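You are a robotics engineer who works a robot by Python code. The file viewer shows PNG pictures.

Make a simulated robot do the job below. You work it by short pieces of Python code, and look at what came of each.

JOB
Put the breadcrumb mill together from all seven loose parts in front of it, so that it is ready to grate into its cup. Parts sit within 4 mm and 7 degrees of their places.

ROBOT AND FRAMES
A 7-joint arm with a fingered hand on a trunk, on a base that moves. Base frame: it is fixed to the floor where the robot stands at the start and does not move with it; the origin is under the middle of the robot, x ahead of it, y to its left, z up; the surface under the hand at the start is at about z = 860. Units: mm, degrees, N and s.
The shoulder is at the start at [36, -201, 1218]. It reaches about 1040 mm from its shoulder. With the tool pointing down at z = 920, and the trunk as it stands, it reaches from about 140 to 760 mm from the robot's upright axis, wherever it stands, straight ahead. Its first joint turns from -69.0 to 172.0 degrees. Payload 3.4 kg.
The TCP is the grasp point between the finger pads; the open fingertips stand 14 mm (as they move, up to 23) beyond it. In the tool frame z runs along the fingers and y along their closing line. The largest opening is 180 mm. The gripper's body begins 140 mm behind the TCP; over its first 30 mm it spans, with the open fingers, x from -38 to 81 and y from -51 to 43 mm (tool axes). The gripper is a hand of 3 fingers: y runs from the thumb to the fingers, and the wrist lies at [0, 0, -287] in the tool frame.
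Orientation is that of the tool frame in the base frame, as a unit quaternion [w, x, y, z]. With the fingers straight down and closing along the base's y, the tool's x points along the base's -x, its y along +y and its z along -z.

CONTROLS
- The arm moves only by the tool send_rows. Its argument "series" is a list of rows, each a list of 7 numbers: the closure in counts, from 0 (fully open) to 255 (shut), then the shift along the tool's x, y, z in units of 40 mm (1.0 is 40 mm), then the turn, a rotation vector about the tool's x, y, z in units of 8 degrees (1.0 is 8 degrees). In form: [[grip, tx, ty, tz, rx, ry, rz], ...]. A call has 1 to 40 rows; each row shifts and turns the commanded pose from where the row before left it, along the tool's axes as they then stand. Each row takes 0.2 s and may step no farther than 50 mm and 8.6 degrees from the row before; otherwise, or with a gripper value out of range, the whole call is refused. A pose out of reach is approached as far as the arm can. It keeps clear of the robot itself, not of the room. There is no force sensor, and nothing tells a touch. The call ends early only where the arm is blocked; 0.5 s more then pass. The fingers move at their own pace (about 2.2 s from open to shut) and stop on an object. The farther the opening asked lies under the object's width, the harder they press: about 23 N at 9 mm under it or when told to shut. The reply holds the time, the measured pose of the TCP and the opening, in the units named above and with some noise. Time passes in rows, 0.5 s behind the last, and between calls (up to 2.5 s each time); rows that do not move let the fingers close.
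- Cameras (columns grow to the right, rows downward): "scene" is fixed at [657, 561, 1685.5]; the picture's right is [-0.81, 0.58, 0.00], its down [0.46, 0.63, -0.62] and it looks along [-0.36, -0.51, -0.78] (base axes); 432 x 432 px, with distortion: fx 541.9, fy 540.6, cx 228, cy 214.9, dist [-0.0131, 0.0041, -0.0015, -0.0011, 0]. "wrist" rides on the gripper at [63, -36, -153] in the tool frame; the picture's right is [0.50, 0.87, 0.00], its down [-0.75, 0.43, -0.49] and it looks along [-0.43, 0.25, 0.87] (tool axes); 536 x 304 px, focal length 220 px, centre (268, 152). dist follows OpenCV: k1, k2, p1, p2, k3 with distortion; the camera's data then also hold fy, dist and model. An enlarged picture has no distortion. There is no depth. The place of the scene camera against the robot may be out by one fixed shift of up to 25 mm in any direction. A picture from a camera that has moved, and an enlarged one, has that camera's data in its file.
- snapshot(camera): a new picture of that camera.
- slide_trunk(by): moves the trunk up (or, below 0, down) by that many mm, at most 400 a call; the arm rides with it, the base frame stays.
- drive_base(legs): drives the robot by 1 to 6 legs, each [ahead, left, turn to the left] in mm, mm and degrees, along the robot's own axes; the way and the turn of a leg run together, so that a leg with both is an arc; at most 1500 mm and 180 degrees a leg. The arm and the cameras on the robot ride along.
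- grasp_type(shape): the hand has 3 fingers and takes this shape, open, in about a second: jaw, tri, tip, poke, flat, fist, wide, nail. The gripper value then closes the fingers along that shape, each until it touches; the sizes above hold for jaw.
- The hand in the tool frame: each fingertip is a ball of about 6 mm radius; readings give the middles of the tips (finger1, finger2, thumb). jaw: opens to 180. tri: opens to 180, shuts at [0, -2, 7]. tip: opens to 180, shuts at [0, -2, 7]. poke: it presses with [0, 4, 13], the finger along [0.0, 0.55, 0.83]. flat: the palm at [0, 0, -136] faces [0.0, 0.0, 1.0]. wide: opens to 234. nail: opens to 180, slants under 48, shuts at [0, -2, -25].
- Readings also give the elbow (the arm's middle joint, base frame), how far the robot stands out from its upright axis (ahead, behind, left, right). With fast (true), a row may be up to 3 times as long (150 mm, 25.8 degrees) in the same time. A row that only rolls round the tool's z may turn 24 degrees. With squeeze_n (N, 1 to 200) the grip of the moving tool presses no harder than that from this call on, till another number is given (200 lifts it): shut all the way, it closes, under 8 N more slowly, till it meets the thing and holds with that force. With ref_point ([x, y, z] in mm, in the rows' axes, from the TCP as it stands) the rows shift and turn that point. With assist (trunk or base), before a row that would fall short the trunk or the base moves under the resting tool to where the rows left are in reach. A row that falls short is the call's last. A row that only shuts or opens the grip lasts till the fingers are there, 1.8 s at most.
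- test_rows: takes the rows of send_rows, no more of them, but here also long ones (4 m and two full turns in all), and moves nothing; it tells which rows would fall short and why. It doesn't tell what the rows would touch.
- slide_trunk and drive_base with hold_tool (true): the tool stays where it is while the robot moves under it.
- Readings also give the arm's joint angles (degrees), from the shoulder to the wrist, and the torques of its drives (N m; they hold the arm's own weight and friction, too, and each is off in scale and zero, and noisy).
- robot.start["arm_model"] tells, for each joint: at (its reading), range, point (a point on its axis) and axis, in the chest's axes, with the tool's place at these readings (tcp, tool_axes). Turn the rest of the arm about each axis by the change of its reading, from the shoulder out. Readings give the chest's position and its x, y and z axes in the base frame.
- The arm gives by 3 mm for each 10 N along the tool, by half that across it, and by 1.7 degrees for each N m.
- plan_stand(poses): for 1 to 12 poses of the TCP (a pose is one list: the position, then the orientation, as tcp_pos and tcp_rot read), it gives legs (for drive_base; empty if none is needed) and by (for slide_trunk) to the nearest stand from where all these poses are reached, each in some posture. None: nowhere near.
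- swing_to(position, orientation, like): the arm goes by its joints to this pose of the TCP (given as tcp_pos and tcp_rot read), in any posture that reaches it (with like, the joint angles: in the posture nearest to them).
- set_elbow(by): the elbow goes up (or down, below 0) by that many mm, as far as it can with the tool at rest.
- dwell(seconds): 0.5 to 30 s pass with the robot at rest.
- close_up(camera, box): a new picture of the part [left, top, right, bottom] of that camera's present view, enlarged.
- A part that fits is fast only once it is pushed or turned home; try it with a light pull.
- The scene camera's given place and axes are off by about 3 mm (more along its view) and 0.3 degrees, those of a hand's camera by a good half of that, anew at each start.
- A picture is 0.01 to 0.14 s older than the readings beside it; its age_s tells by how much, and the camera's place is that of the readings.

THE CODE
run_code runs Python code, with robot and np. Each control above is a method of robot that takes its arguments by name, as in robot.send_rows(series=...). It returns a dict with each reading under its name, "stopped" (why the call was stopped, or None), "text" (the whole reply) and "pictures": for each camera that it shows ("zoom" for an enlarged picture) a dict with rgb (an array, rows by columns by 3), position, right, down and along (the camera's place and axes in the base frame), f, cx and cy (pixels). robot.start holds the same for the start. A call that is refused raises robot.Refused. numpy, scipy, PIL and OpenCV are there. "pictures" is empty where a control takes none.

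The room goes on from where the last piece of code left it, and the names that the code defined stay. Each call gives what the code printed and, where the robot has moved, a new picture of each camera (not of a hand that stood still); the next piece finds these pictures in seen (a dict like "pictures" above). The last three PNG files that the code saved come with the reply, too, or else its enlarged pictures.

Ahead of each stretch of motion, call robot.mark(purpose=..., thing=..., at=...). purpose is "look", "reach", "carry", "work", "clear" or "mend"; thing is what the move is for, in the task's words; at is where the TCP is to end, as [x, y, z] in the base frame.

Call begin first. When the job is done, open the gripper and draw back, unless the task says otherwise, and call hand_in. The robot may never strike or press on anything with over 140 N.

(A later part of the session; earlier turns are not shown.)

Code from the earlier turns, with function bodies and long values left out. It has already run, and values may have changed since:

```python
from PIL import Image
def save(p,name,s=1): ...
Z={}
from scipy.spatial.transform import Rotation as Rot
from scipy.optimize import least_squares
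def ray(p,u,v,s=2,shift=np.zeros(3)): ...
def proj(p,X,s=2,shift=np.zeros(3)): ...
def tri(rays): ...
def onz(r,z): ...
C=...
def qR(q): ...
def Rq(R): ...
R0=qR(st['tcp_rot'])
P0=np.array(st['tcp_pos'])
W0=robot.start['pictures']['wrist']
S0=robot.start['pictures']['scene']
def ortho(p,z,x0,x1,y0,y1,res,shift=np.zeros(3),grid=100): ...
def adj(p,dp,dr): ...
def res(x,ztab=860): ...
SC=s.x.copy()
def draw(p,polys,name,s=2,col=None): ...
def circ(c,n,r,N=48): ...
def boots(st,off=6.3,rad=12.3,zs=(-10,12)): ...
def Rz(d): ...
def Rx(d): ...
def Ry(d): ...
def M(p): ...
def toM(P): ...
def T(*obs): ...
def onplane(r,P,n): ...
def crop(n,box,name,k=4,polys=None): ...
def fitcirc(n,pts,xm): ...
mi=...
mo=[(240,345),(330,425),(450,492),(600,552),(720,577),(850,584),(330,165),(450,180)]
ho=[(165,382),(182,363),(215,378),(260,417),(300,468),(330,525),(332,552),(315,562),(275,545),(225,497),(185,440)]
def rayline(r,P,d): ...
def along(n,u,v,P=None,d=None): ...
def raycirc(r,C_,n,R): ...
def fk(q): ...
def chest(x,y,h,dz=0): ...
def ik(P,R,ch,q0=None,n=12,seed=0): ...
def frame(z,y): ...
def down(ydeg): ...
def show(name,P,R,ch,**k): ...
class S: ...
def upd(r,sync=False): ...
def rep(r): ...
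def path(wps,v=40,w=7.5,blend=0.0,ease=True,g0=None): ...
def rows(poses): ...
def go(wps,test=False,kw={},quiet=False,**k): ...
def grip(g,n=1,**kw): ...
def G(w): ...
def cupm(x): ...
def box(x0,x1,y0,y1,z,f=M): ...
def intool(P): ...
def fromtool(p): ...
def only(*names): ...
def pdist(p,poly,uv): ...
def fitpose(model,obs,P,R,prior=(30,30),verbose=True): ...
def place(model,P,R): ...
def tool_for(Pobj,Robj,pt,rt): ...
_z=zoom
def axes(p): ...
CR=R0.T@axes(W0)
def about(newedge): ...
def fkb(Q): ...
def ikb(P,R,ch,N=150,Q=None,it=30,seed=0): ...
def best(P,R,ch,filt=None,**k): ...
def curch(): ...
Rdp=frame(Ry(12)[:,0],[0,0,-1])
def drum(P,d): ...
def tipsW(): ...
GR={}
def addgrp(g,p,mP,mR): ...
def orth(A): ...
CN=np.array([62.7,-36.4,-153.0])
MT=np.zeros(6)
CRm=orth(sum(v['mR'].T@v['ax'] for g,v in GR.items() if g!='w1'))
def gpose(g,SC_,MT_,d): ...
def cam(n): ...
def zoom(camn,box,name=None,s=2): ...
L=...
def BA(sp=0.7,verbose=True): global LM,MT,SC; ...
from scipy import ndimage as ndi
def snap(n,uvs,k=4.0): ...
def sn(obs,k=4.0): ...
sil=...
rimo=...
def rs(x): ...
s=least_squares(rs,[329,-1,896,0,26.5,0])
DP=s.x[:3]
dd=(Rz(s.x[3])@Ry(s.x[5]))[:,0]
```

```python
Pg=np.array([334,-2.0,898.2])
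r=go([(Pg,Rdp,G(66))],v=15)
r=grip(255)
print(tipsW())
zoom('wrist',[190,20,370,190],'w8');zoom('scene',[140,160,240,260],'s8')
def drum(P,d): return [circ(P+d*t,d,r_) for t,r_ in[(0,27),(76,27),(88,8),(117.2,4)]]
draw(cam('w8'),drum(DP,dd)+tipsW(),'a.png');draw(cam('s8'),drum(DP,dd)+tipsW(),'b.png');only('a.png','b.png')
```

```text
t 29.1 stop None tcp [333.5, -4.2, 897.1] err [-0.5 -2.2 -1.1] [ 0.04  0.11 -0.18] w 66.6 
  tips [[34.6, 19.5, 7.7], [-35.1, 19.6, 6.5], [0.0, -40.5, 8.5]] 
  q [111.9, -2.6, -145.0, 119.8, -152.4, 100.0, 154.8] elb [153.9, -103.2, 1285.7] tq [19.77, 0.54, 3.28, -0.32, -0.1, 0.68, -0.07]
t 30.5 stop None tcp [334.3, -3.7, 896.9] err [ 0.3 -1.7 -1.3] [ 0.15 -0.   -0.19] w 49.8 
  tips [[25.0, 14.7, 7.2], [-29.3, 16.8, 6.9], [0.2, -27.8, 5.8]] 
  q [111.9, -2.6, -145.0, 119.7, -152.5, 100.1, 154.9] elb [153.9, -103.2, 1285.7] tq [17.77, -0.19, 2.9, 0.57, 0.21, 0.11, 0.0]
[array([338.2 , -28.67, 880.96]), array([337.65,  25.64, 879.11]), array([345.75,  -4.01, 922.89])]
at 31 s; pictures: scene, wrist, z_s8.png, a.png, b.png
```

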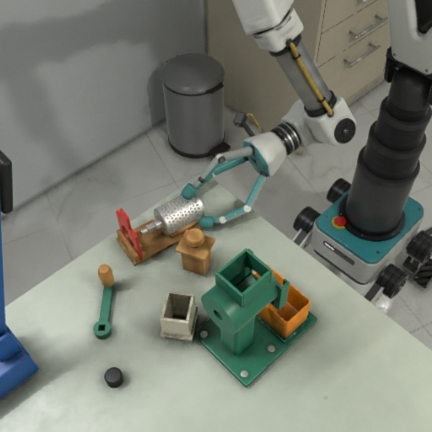

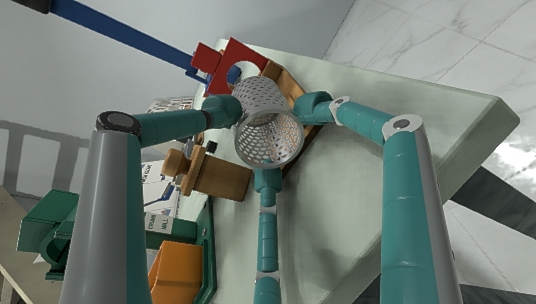

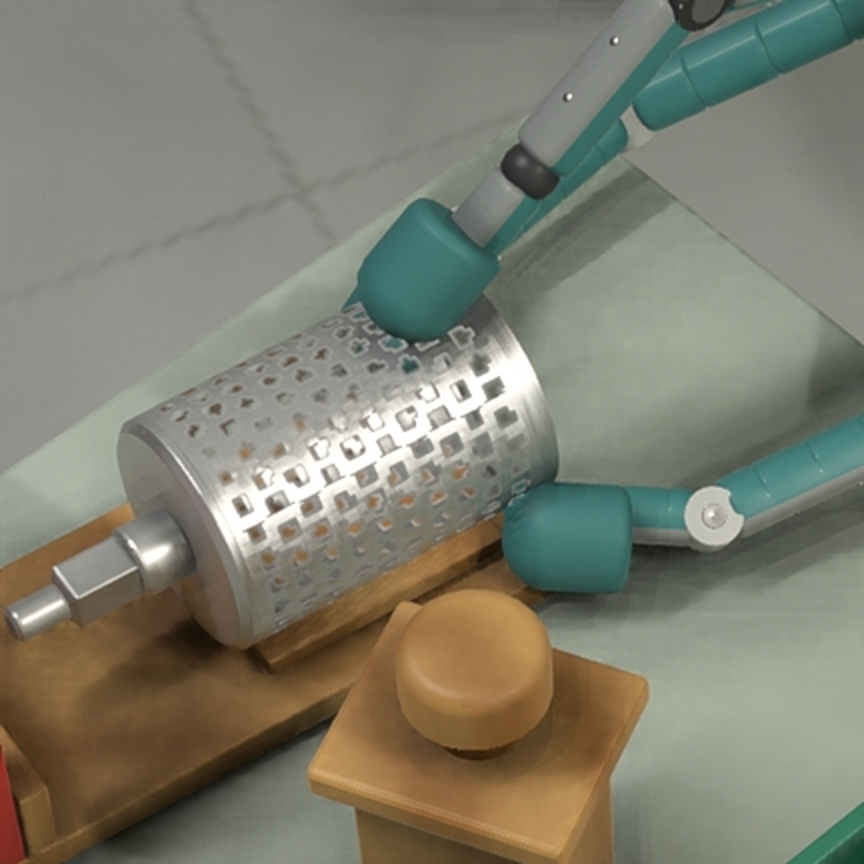

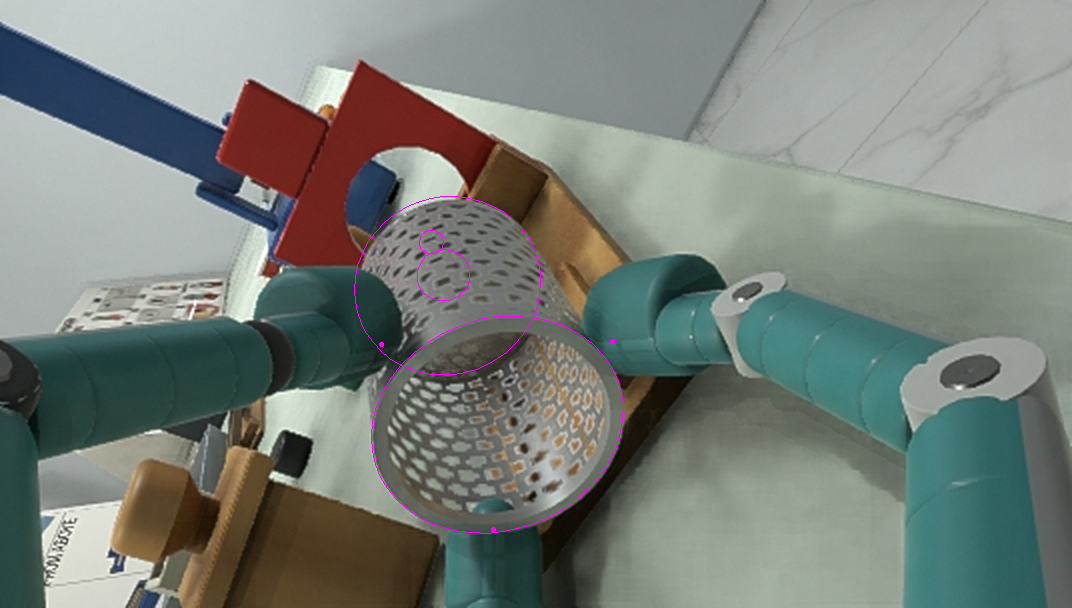

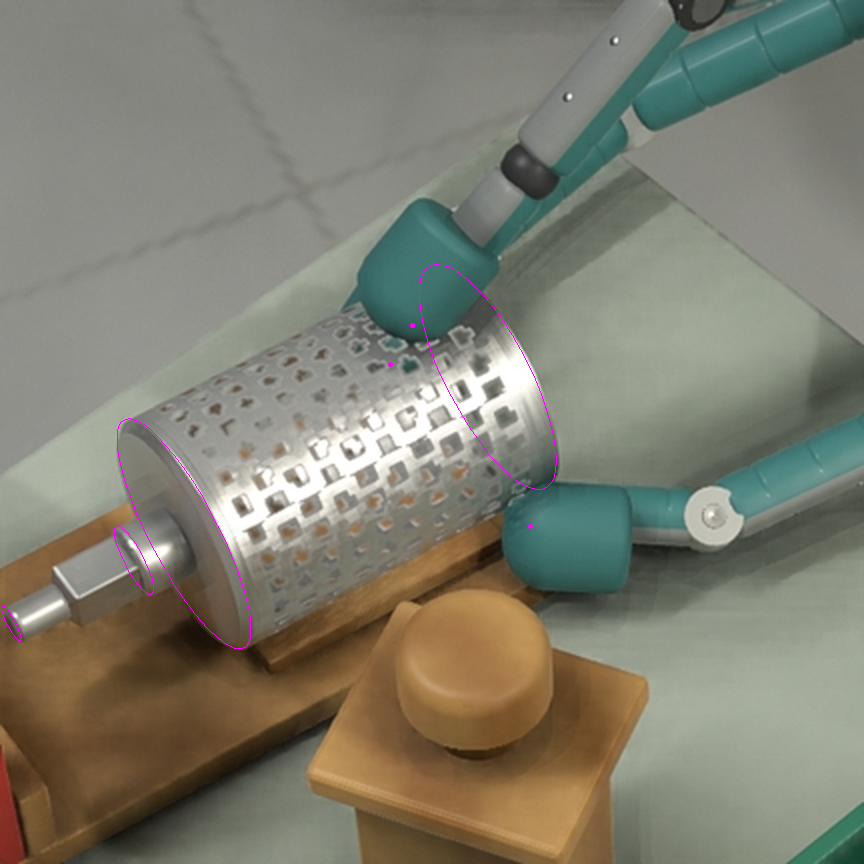

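```python
dpt=intool(DP);ddt=S.mR.T@np.array([1,-0.007,0.005])
robot.mark(purpose='carry',thing='drum',at=list(M([-66,0,1012])))
r=go([(Pg+[-2,0,15],None,255,10),(Pg+[-15,0,70],None,255,25)],blend=0.4)
zoom('wrist',[190,60,350,190],'w9');zoom('scene',[135,135,245,245],'s9')
draw(cam('w9'),drum(fromtool(dpt),S.mR@ddt)+tipsW(),'a.png');draw(cam('s9'),drum(fromtool(dpt),S.mR@ddt)+tipsW(),'b.png');only('a.png','b.png')
```

```text
t 32.3 stop None tcp [318.4, -3.4, 969.2] err [-0.6 -1.4  1. ] [-0.18 -0.   -0.04] w 49.8 
  tips [[24.0, 13.7, 7.4], [-29.3, 16.8, 6.9], [0.2, -27.8, 5.8]] 
  q [121.3, 1.3, -138.8, 127.5, -147.5, 100.0, 150.6] elb [137.9, -132.1, 1348.6] tq [19.72, 0.8, 3.84, -0.98, -0.28, 1.05, -0.07]
at 32 s; pictures: scene, wrist, z_s9.png, a.png, b.png
```

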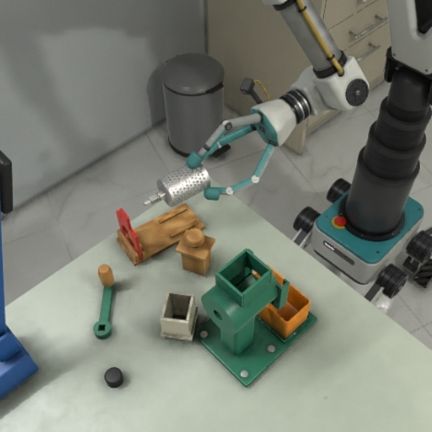

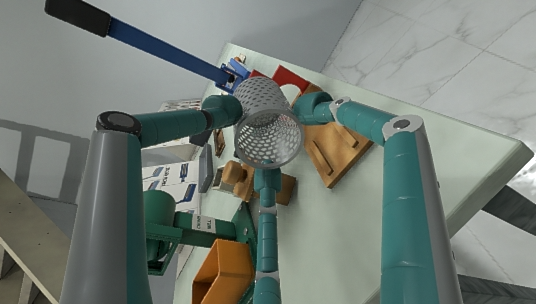

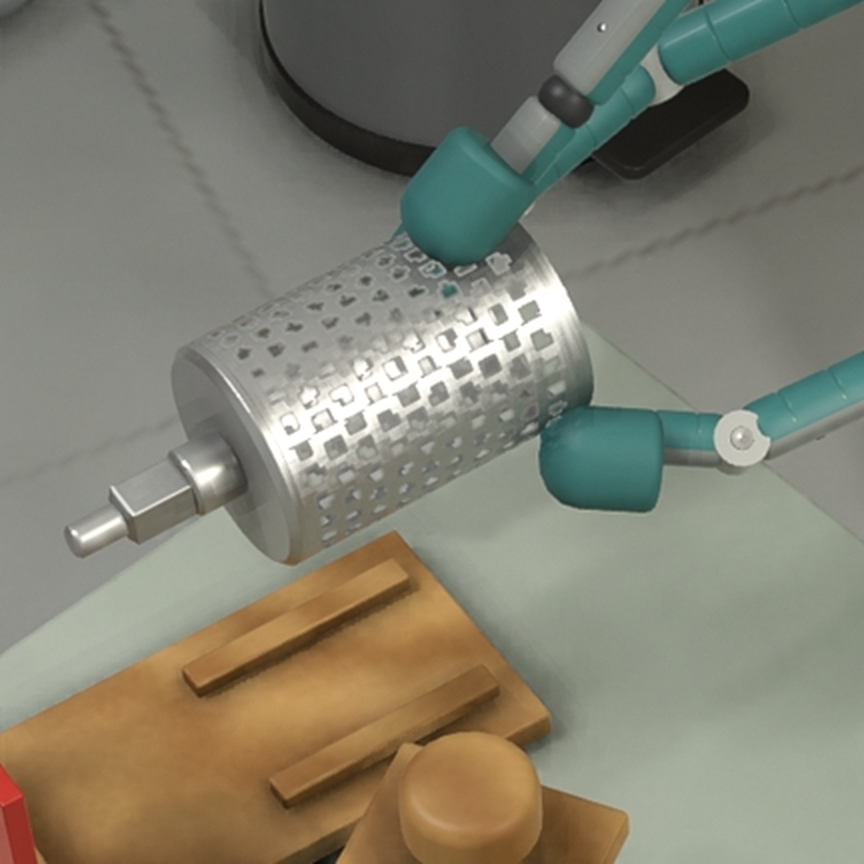

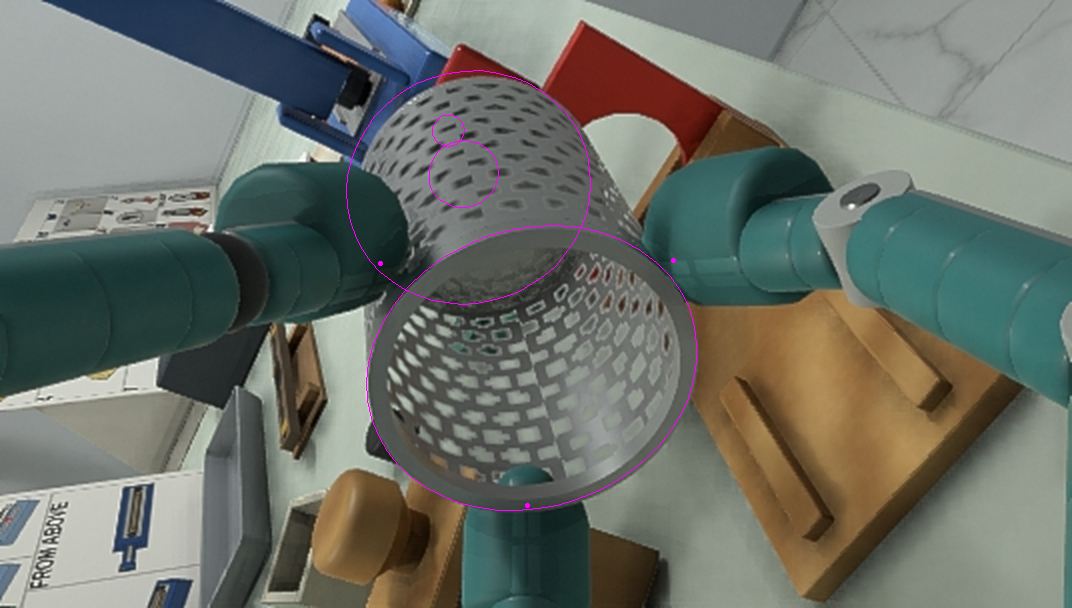

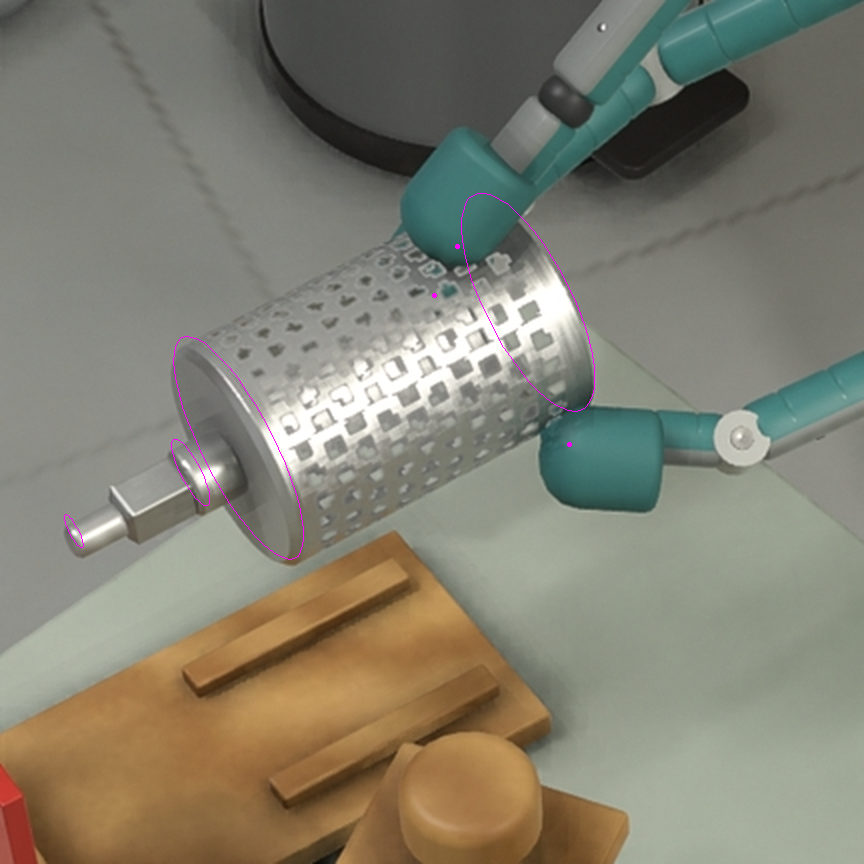

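```python
def fitdrum(sil,rimo,pts,P,d,front=[],verbose=True):
    def pose(x): return P+x[:3],Rz(x[3])@(Rot.from_rotvec(np.radians(x[4])*np.cross([0,0,1],d)).as_matrix()@d)
    cs={o[0]:cam(o[0]) for o in sil+rimo+pts+front}
    def f(x):
        p,e=pose(x)
        r=[rayline(ray(cs[n],*uv),p,e)-R_ for n,R_,uvs in sil for uv in uvs]+[raycirc(ray(cs[n],*uv),p+e*t,e,R_) for n,(t,R_),uvs in rimo for uv in uvs]
        for n,t,uvs in pts:
            o,w=ray(cs[n],*uvs[0]);r+=list(np.cross(p+e*t-o,w))
        return np.r_[np.array(r)/0.25,x/20]
    s=least_squares(f,np.zeros(5),loss='soft_l1')
    if verbose: print('dx',s.x,'res',(s.fun[:-5]*.25).round(1),'sd',np.sqrt(np.diag(np.linalg.inv(s.jac.T@s.jac))))
    return pose(s.x)
sil=sn([('s9',27,[(215,335),(380,245),(330,548),(520,440)]),('w9',27,[(610,175),(635,215)])])
rim=sn([('w9',(0,27),[(560,226),(640,243),(690,310),(690,400),(640,470),(420,478),(372,410),(380,320),(440,260)]),('s9',(0,27),[(545,250),(575,305),(592,365)]),('w9',(76,27),[(400,112),(450,80),(510,78),(560,105)])],5)
p_,d_=fitdrum(sil,rim,[('s9',117.2,[(73,541)])],fromtool(dpt),S.mR@ddt)
print(p_,d_)
dpt=intool(p_);ddt=S.mR.T@d_;print(dpt,ddt)
# mill frame from refined landmarks
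so=np.array([LM[k] for k in('so1','so2','so3','so4')]);MO=np.r_[so.mean(0)[:2],0];MY=8.45;RM=Rz(MY);a_=RM[:,0];AZ=so[:,2].mean()-57.7
print(MO,AZ)
def drum_goal(xopen,y=0,z=None,pitch=0,yaw=0):
    dw=RM@Rz(yaw)@Ry(pitch)[:,0]
    Rw=frame(dw,[0,0,-1]);Rt_=frame(ddt,[0,1,0]);R=Rw@Rt_.T
    return M([xopen,y,AZ if z is None else z])-R@dpt,R
Pa,Ra=drum_goal(-170)
seq=[([268,25,1008],None,255),(M([-178,-90,1014]),Ra,255),(Pa,Ra,255,30)]
ps=go(seq,test=True,v=40,blend=0.8)
```

```text
dx [ 0.29  0.04 -0.25 -0.05  1.8 ] res [-1.5 -0.2 -0.2 -0.1 -0.2 -0.  -0.6  1.   0.6  0.1  0.1  0.2 -0.   1.1  0.2  0.  -0.1 -0.1 -0.2 -0.2  0.1 -0.1 -0.6 -0.   0.2] sd [0.15 0.21 0.19 0.25 0.28]
[313.71  -2.18 967.78] [ 1.   -0.01 -0.03]
[-1.22  2.36 -4.29] [ 0.   -0.18  0.98]
[416.25 255.63   0.  ] 1011.1595118470282
10 every row is in reach
fingertips at the last pose, as now bent (base frame): [[260.0, 207.0, 998.0], [252.0, 260.0, 995.0], [263.0, 232.0, 1039.0]]
at 32 s; pictures: scene, wrist
```

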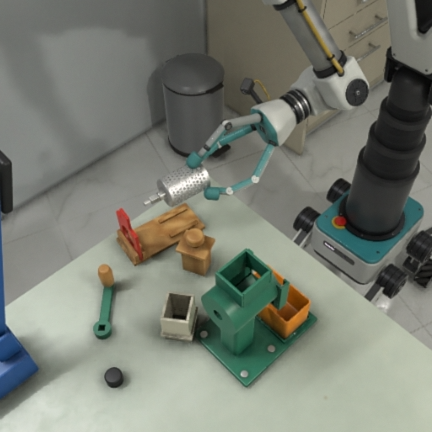

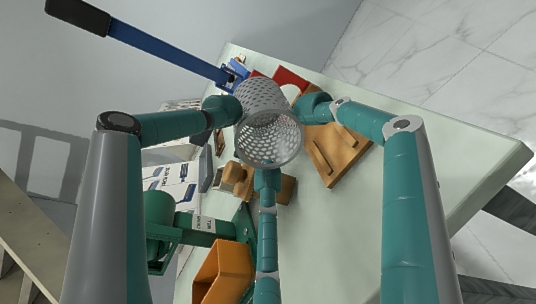

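```python
Pa,Ra=drum_goal(-172)
r=go([([268,25,1008],None,255),(M([-180,-80,1014]),Ra,255),(Pa,Ra,255,30)],v=35,blend=0.8)
zoom('wrist',[180,30,340,180],'w10');zoom('scene',[230,195,340,305],'s10')
def mouth(): return [circ(M([-39.9,0,AZ]),a_,27.7),circ(M([-39.9,0,AZ]),a_,34),circ(M([48.2,0,AZ]),a_,8.8)]
draw(cam('w10'),drum(fromtool(dpt),S.mR@ddt)+mouth(),'a.png');draw(cam('s10'),drum(fromtool(dpt),S.mR@ddt)+mouth(),'b.png');only('z_w10.png','a.png','b.png')
```

```text
t 35.2 stop None tcp [250.7, 230.0, 1013.5] err [-0.2  0.2  0.8] [-0.13  0.14 -0.12] w 49.8 
  tips [[24.0, 13.7, 7.4], [-29.3, 16.8, 6.9], [0.2, -27.8, 5.8]] 
  q [119.6, -18.1, -120.8, 108.1, -138.6, 99.7, 136.9] elb [88.2, -6.9, 1348.4] tq [18.04, 5.48, 5.13, -2.82, -0.44, 0.77, -0.03]
at 35 s; pictures: scene, wrist, z_w10.png, a.png, b.png
```

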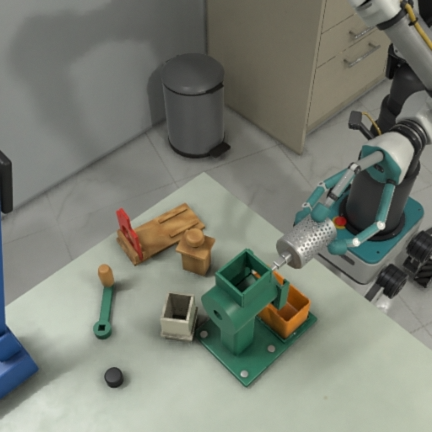

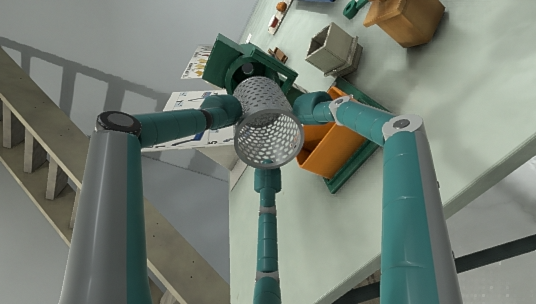

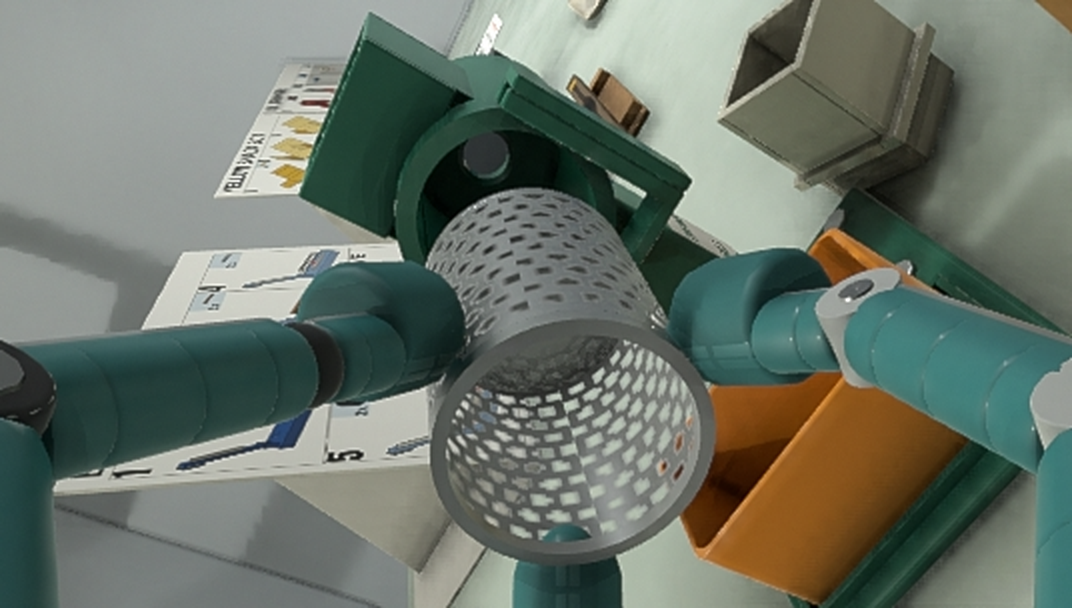

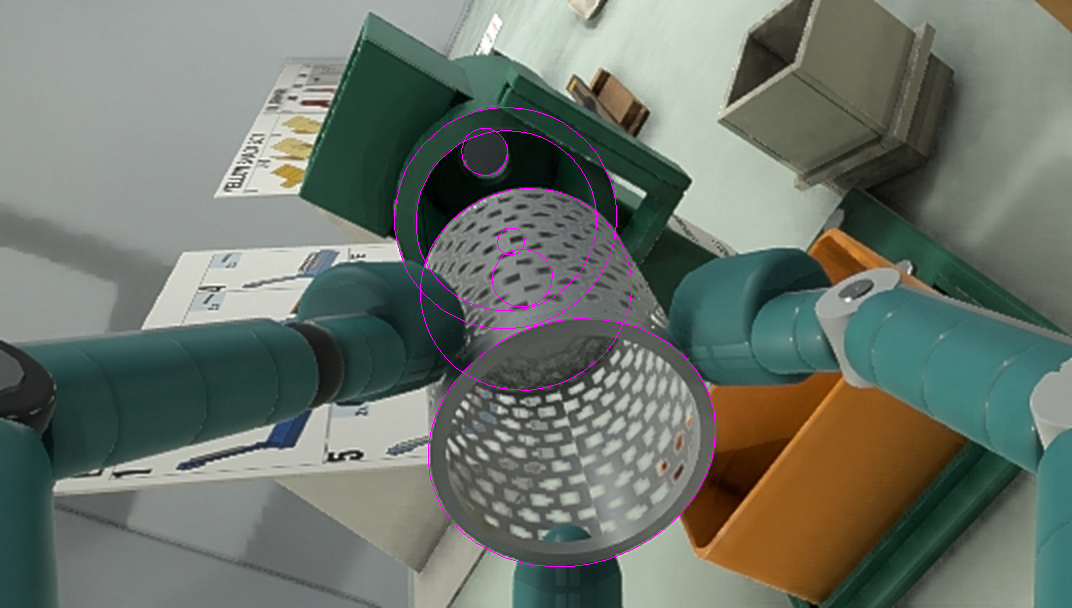

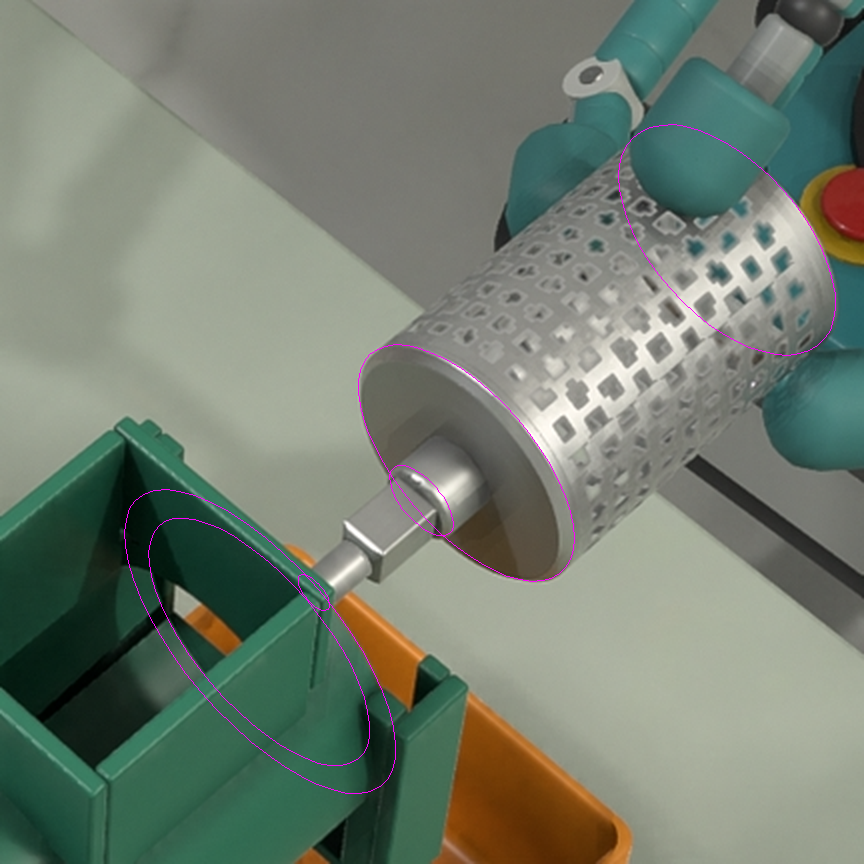

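```python
zoom('wrist',[198,30,303,100],'w10a');zoom('wrist',[295,15,385,85],'w10b');zoom('scene',[262,208,342,288],'s10a')
im=Z['w10a']['rgb'].astype(float);Image.fromarray((255*(im/255)**0.6).astype(np.uint8)).resize((1072,608),Image.LANCZOS).save('z_w10a.png')
```

```text
at 35 s; pictures: z_w10b.png, z_s10a.png, z_w10a.png
```

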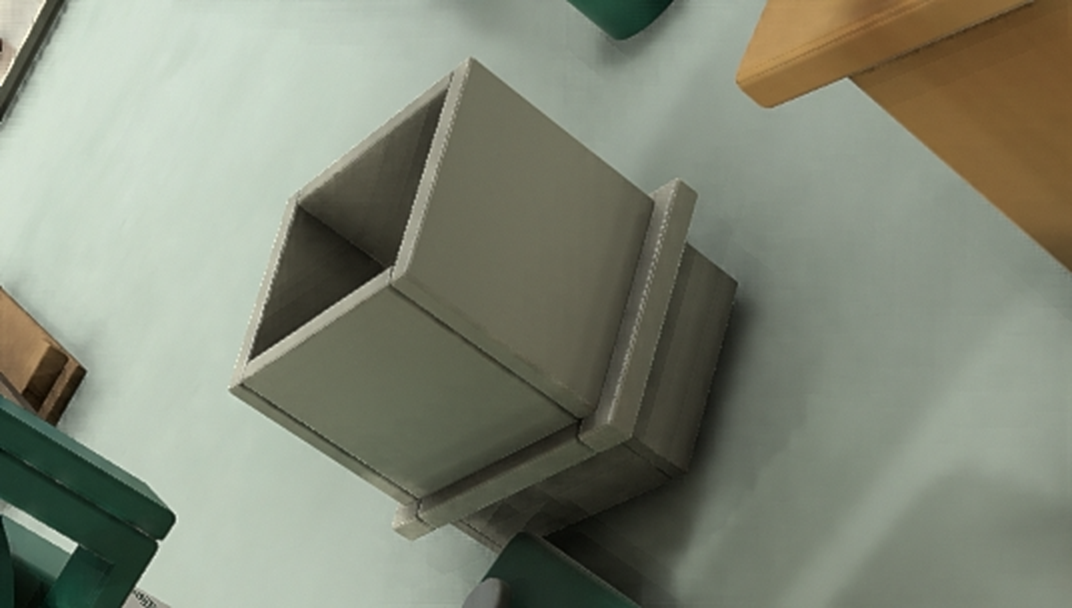

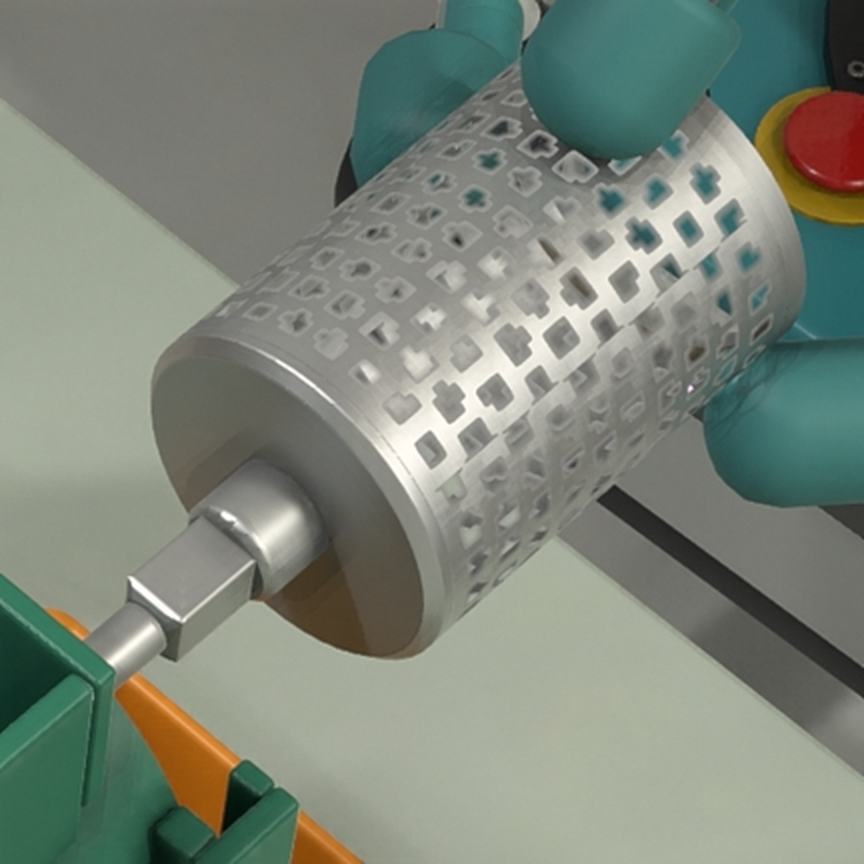

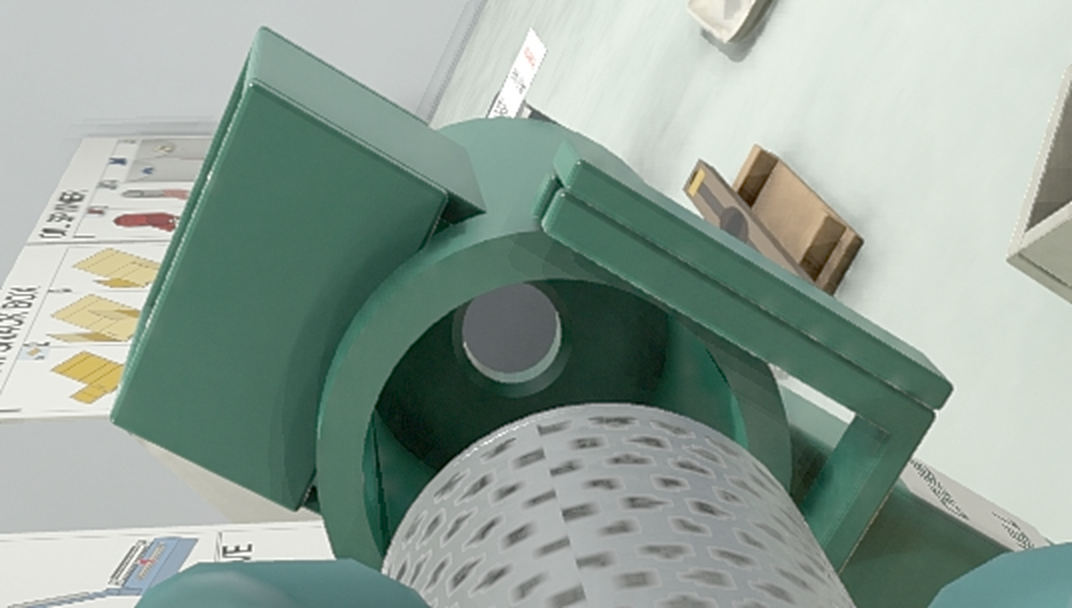

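```python
L['so1'].append(('w10a',250,82));L['so2'].append(('w10a',110,421));L['so4'].append(('w10a',262,25))
L['hopA'].append(('w10b',471,58));L['hopB'].append(('w10b',396,281));L['hopC'].append(('w10b',229,390));L['hopD'].append(('w10b',292,196))
BA()
so=np.array([LM[k] for k in('so1','so2','so3','so4')]);MO=np.r_[so.mean(0)[:2],0];print(MO,so[:,2])
mo_i=[('w10a',snap('w10a',[(560,279),(440,320),(400,360),(372,420),(364,480),(372,540),(615,287),(712,353),(735,400)],6)),('c1',snap('c1',mi,5))]
mo_o=[('w10a',snap('w10a',[(450,252),(390,292),(340,350),(318,440),(324,530),(780,400)],6)),('c1',snap('c1',mo[:6],5))]
ho_=[('c3',snap('c3',ho,4)),('w10a',snap('w10a',[(463,330),(475,360),(511,373),(545,358),(558,325),(545,294)],5))]
fo_=[('c3',snap('c3',[(20,78),(120,122),(230,212),(340,325),(440,455),(20,390),(105,523),(200,632),(295,722)],6))]
def fb(x):
    y,z,yaw,pit,xm,xf,Ri,Ro,Rh_=x;d=RM@Rz(yaw)@Ry(pit)[:,0];c=M([0,y,z]);r=[]
    for S_,t,R_ in((mo_i,xm,Ri),(mo_o,xm,Ro),(ho_,xf,Rh_),(fo_,xf,Ro)):
        for n,uvs in S_:
            cc=cam(n);r+=[raycirc(ray(cc,*uv),c+d*t,d,R_) for uv in uvs]
    return r
s=least_squares(fb,[0,1011,0,0,-40,48,27.7,34,8.8],loss='soft_l1',f_scale=.3);print(s.x,np.round(s.fun,1));BAR=s.x
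```

```text
SC [  1.95  -4.7  -15.62   0.06   0.1    0.07] [2.56 2.21 2.14 0.11 0.14 0.12] 
MT [-0.14  0.53 -0.48  0.13 -0.04 -0.03] [0.82 0.91 0.99 0.11 0.09 0.1 ]
t35.2 [-0.04 -0.    0.05 -0.03 -0.02  0.02] vs tcp [ 0.55 -0.97  0.25] vs cam [-0.64  0.96 -0.15]
w0 [ 0.54  0.    0.02  0.   -0.03  0.01] vs tcp [ 1.09  0.06 -0.56] vs cam [-0.01 -0.05  0.59]
w1 [-0.61 -0.28  0.5  -0.02  0.01 -0.01] vs tcp [-1.12 -0.12 -0.13] vs cam [-0.1  -0.45  1.13]
w5 [-0.21  0.37  0.17  0.02 -0.    0.  ] vs tcp [-0.3   0.37  1.2 ] vs cam [-0.12  0.37 -0.87]
w6 [ 0.05 -0.31 -0.16 -0.02  0.   -0.01] vs tcp [0.77 0.04 0.5 ] vs cam [-0.68 -0.66 -0.81]
w7 [ 0.24  0.24 -0.64  0.01  0.01 -0.02] vs tcp [ 0.76 -0.31 -0.84] vs cam [-0.27  0.78 -0.44]
rms 0.5271338769692896 [('gTLm', 'w_f3', [0.2, 2.0]), ('rack', 'wc', [2.2, 0.5]), ('hopB', 'w10b', [0.5, -2.2]), ('hopC', 's_hop', [-2.1, -0.3])]
[416.31 255.6    0.  ] [1069.02 1068.78 1069.12 1068.84]
[  -0.04 1011.26   -0.14    0.07  -39.89   48.09   27.6    34.12    8.61] [ 0.1 -0.1 -0.1 -0.1 -0.3 -0.1  0.1  0.4 -0.5  0.2  0.1  0.  -0.   0.  -0.1 -0.3  0.2  0.3  0.2  0.1 -0.   0.  -0.  -0.1 -0.8  0.   0.6  1.  -0.1
 -0.4 -0.1 -0.1 -0.   0.   0.1 -0.1 -0.  -0.   0.1  0.  -0.  -0.   0.  -0.1 -0.  -0.  -0.  -0.  -0.1  1.  -0.  -0.1  0.6 -0.5 -0.   0.  -0.  -0.
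 -0.1 -0.1  0.4 -0.1 -0. ]
at 35 s; pictures: none, as the robot has not moved
```

```python
MY=8.35;RM=Rz(MY);a_=RM[:,0];AZ=1011.25
sil=sn([('s10a',27,[(200,320),(270,262),(400,160),(500,80),(470,605),(530,555),(640,462)]),('w10a',27,[(800,515),(830,570)]),('w10',27,[(650,295)])],5)
rim=sn([('w10',(0,27),[(590,319),(660,340),(705,390),(712,450),(680,510),(630,550),(490,548),(445,505),(430,450),(445,385),(500,337)]),('s10a',(0,27),[(740,125),(785,190),(803,250)]),('w10a',(76,27),[(420,508),(480,445),(550,412),(620,403),(700,420),(750,455)]),('s10a',(78,25),[(153,425),(180,497),(290,618),(345,648)])],5)
p_,d_=fitdrum(sil,rim,[],fromtool(dpt),S.mR@ddt)
print('open',toM(p_),'front',toM(p_+78*d_),'dir',np.degrees(RM.T@d_)[1:])
# square's roll from the scene view
c_=cam('s10a')
def sq(P,d,t,h,roll):
    F=frame(d,[0,0,1]);k=np.array([[1,1],[1,-1],[-1,-1],[-1,1],[1,1]])*h;k=np.c_[k,np.zeros(5)]@Rz(roll).T
    return P+d*t+k@F.T
draw(c_,drum(p_,d_)+[sq(p_,d_,105,5.5,0),sq(p_,d_,89,5.5,0),circ(p_+78*d_,d_,25)],'a.png');draw(cam('w10a'),drum(p_,d_)+[circ(M([-39.9,0,AZ]),a_,27.6),circ(M([48.1,0,AZ]),a_,8.6)],'b.png')
```

```text
dx [-0.11  0.04 -0.03 -0.04  0.27] res [-0.1 -0.5 -0.2 -0.3  0.1  0.1  0.2  0.1  0.1  0.1  0.   0.1 -0.1  0.  -0.  -0.4 -0.4 -0.3 -0.3  1.5  0.   0.1  0.2  0.2 -0.1  0.2  0.2  0.2  0.1
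  0.1 -0.2 -0.1 -0.   0. ] sd [0.12 0.14 0.15 0.15 0.2 ]
open [-172.33   -0.02 1011.94] front [ -94.33   -0.1  1011.35] dir [-0.06 -0.43]
at 35 s; pictures: a.png, b.png
```

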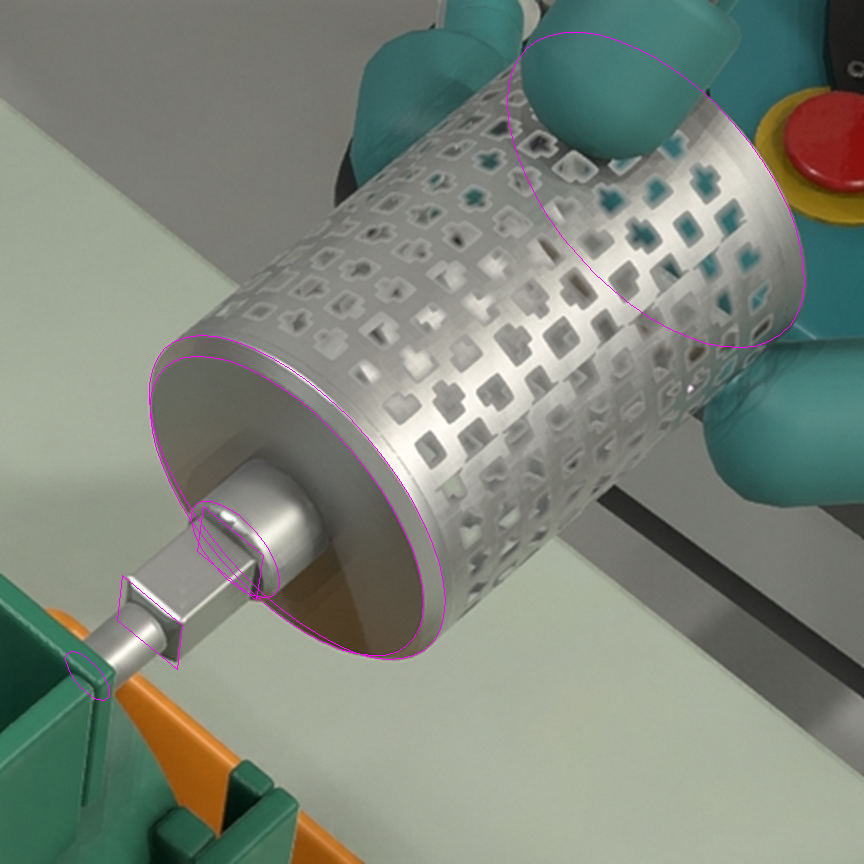

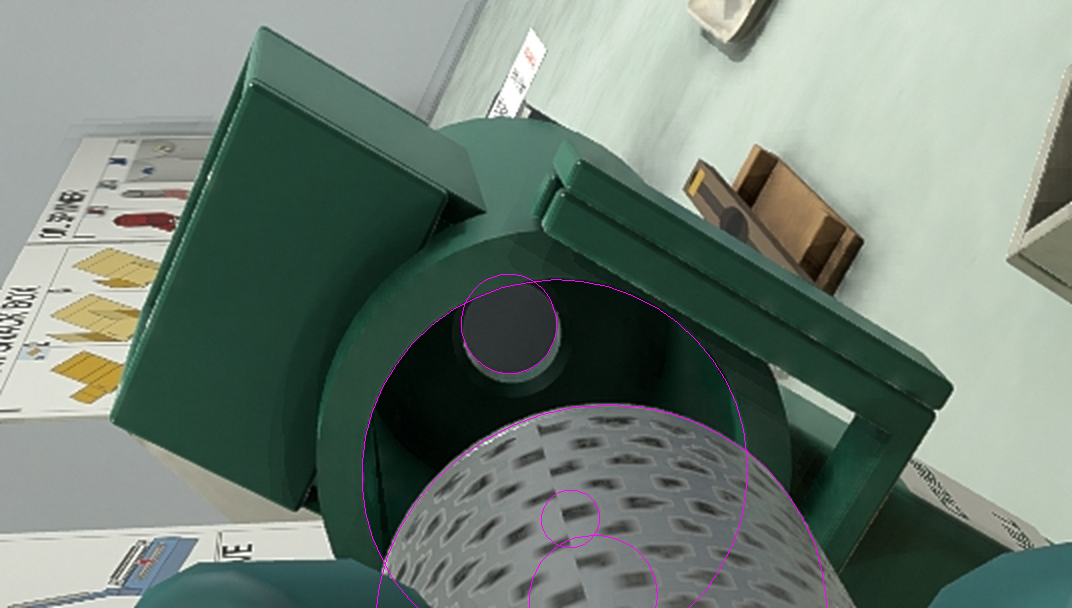

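```python
def true_tool(n):
    c=cam(n);R=axes(c)@CRm.T;R=Rot.from_rotvec(-np.radians(R@MT[3:])).as_matrix()@R
    return c['position']-R@(CN+MT[:3]),R
def turn_about(P,dR,pivot): return pivot+dR@(P-pivot)
dR=Rot.from_rotvec(np.radians(-0.4)*RM[:,1]).as_matrix();fr=p_+78*d_
P1=turn_about(S.P,dR,fr)+RM@[51,0.1,0.1];R1=dR@S.R
tP,tR=true_tool('w10');dpt=(p_-tP)@tR;ddt=tR.T@d_
r=go([(P1,R1,255)],v=18)
zoom('wrist',[198,40,303,110],'w11a');zoom('scene',[245,225,325,305],'s11')
tP,tR=true_tool('w11a');p_,d_=tP+tR@dpt,tR@ddt
print('open',toM(p_),'front',toM(p_+78*d_),'dir',np.degrees(RM.T@d_)[1:])
MOUTH=[circ(M([-39.9,0,AZ]),a_,27.6),circ(M([-39.9,0,AZ]),a_,34.1)]
def bright(n,g=0.6):
    c=dict(cam(n));c['rgb']=(255*(c['rgb']/255.)**g).astype(np.uint8);return c
draw(cam('s11'),drum(p_,d_)+MOUTH,'a.png');draw(bright('w11a'),drum(p_,d_)[:2]+MOUTH,'b.png');draw(bright('w11a'),[],'c.png')
```

```text
t 36.8 stop None tcp [301.0, 238.1, 1012.3] err [-0.3  0.7  0. ] [-0.05  0.21 -0.13] w 49.8 
  tips [[24.0, 13.7, 7.4], [-29.3, 16.8, 6.9], [0.2, -27.8, 5.8]] 
  q [117.8, -15.4, -123.0, 102.6, -142.5, 94.2, 133.2] elb [99.7, -21.5, 1337.9] tq [18.79, 4.09, 5.16, -3.25, -0.64, 0.87, -0.11]
open [-121.87    1.42 1010.42] front [ -43.87    1.2  1010.35] dir [-0.16 -0.05]
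at 37 s; pictures: scene, wrist, a.png, b.png, c.png
```

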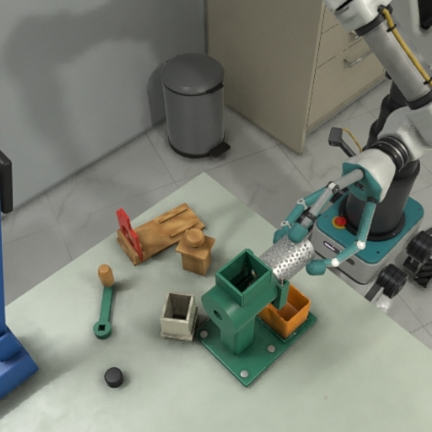

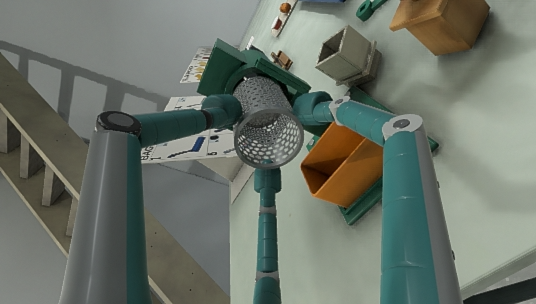

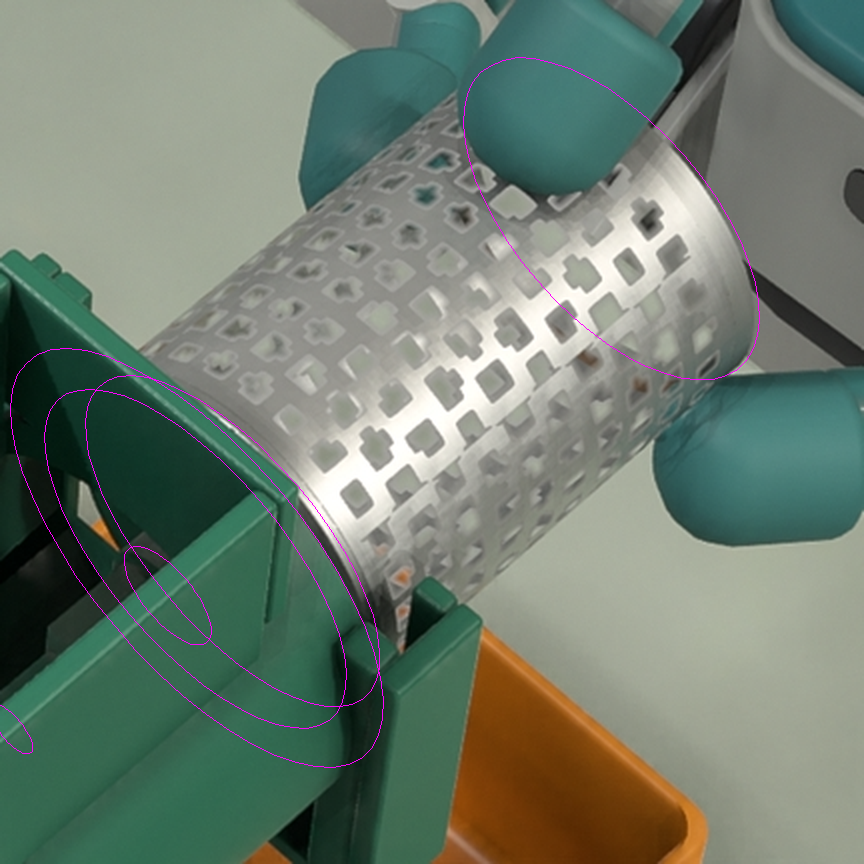

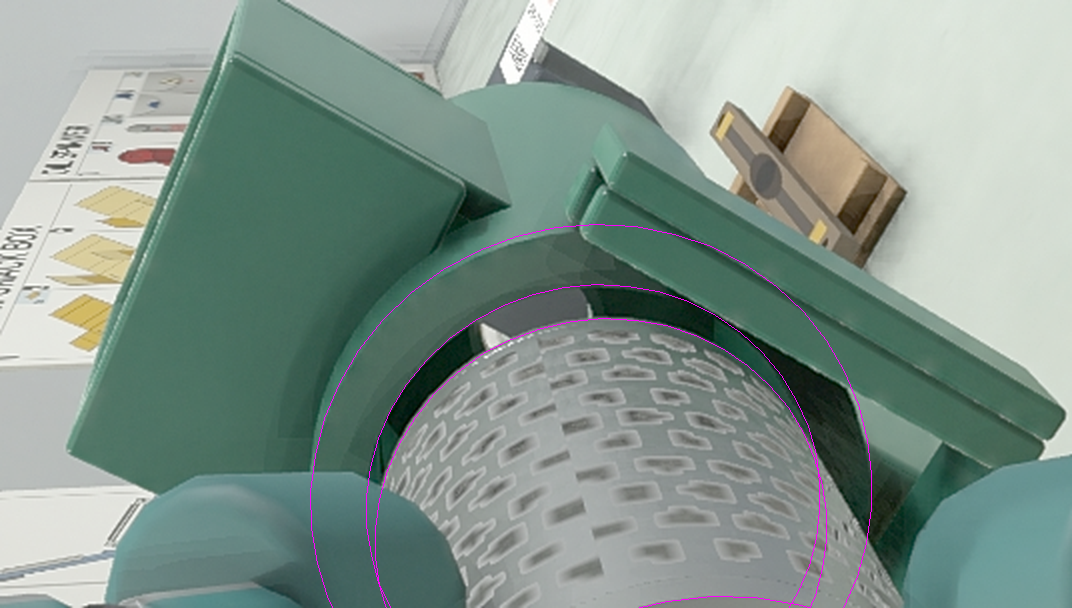

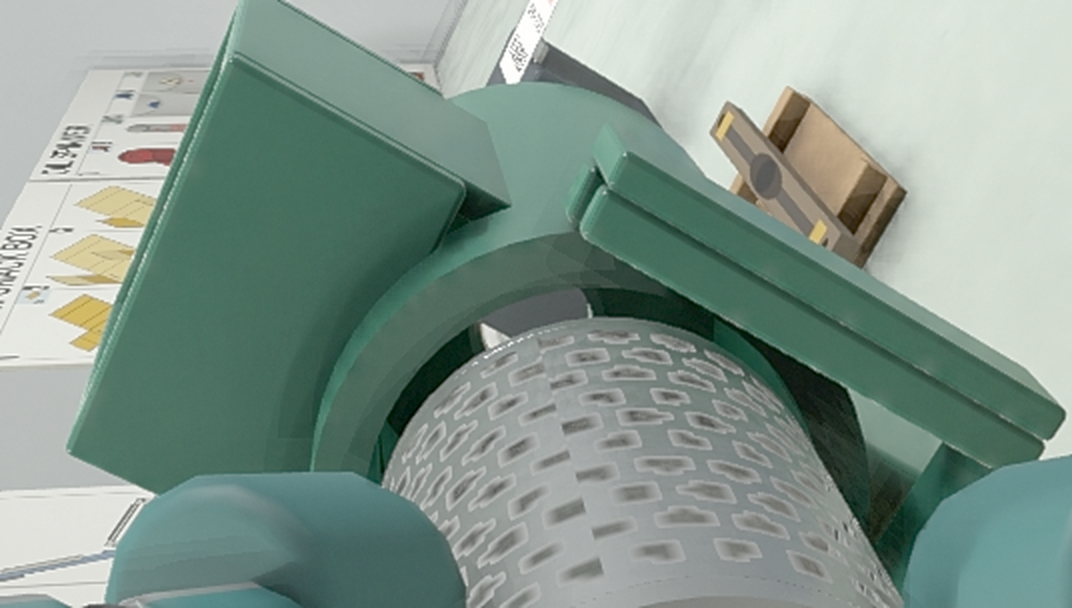

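```python
def localize(obs,model,verbose=True,sp=0.8):
    """refine a wrist view's pose from static world polylines/points; obs as in fitpose"""
    g=Z[obs[0][0]]['grp']
    def f(x):
        GR[g]['d']=x;out=[]
        for n,k,uvs in obs:
            c=cam(n);W=np.atleast_2d(model[k])
            for uv in uvs:
                if len(W)==1: out+=list((proj(c,W[0],2)-uv)*((W[0]-c['position'])@c['along'])/(2*c['f'])*0.7)
                else: out.append(pdist(c,W,uv))
        return np.r_[np.array(out)/0.25,x/[sp,sp,sp,.07,.07,.07]]
    s=least_squares(f,np.zeros(6),loss='soft_l1');GR[g]['d']=s.x
    if verbose: print('loc',s.x,(s.fun[:-6]*.25).round(1))
WM=dict(LM);WM['mi']=circ(M([-39.9,0,AZ]),a_,27.6,120);WM['mo']=circ(M([-39.9,0,AZ]),a_,34.1,120)
localize(sn([('w11a','mi',[(385,425),(420,365),(470,320),(530,294),(600,286),(650,293)]),('w11a','mo',[(316,440),(335,370),(390,298),(460,252),(540,232),(852,395)])],5)+[('w11a','so1',[(233,52)]),('w11a','so2',[(66,451)])],WM)
tP,tR=true_tool('w11a');p_,d_=tP+tR@dpt,tR@ddt
print('open',toM(p_),'front',toM(p_+78*d_))
e=toM(p_+78*d_)-[0,0,AZ];cor=RM@[0,-e[1],-e[2]]
x0=toM(p_)[0]
r=go([(S.P+cor+a_*2,None,255,3),(S.P+cor+a_*10,None,255,5),(S.P+cor+a_*(-67.5-x0),None,255,9)],blend=0.3)
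zoom('wrist',[180,30,340,180],'w12');zoom('scene',[190,235,330,345],'s12')
tP,tR=true_tool('w12');p_,d_=tP+tR@dpt,tR@ddt
print('open',toM(p_),'front',toM(p_+78*d_))
draw(cam('s12'),drum(p_,d_)+MOUTH,'a.png');draw(bright('w12'),drum(p_,d_)[:1]+MOUTH,'b.png');only('a.png','b.png')
```

```text
loc [ 0.13 -0.4  -0.26 -0.02 -0.   -0.01] [ 0.3  0.2  0.2  0.1  0.  -0.  -0.2 -1.  -1.6 -1.   0.4  0.1 -0.4  0.2 -0.1  0. ]
open [-121.8     0.97 1010.13] front [ -43.8     0.74 1010.06]
t 39.0 stop None tcp [354.7, 244.4, 1013.1] err [-0.5 -0.1 -0.4] [-0.18  0.2  -0.23] w 50.1 
  tips [[23.9, 12.3, 6.3], [-29.1, 15.4, 6.0], [-0.4, -28.6, 5.6]] 
  q [116.5, -12.9, -124.7, 96.3, -145.3, 87.5, 129.4] elb [110.5, -37.5, 1332.5] tq [21.55, 4.48, 4.77, -4.62, -0.99, 1.14, 0.03]
open [ -67.83   -0.12 1011.59] front [  10.18   -0.43 1011.47]
at 39 s; pictures: scene, wrist, z_s12.png, a.png, b.png
```

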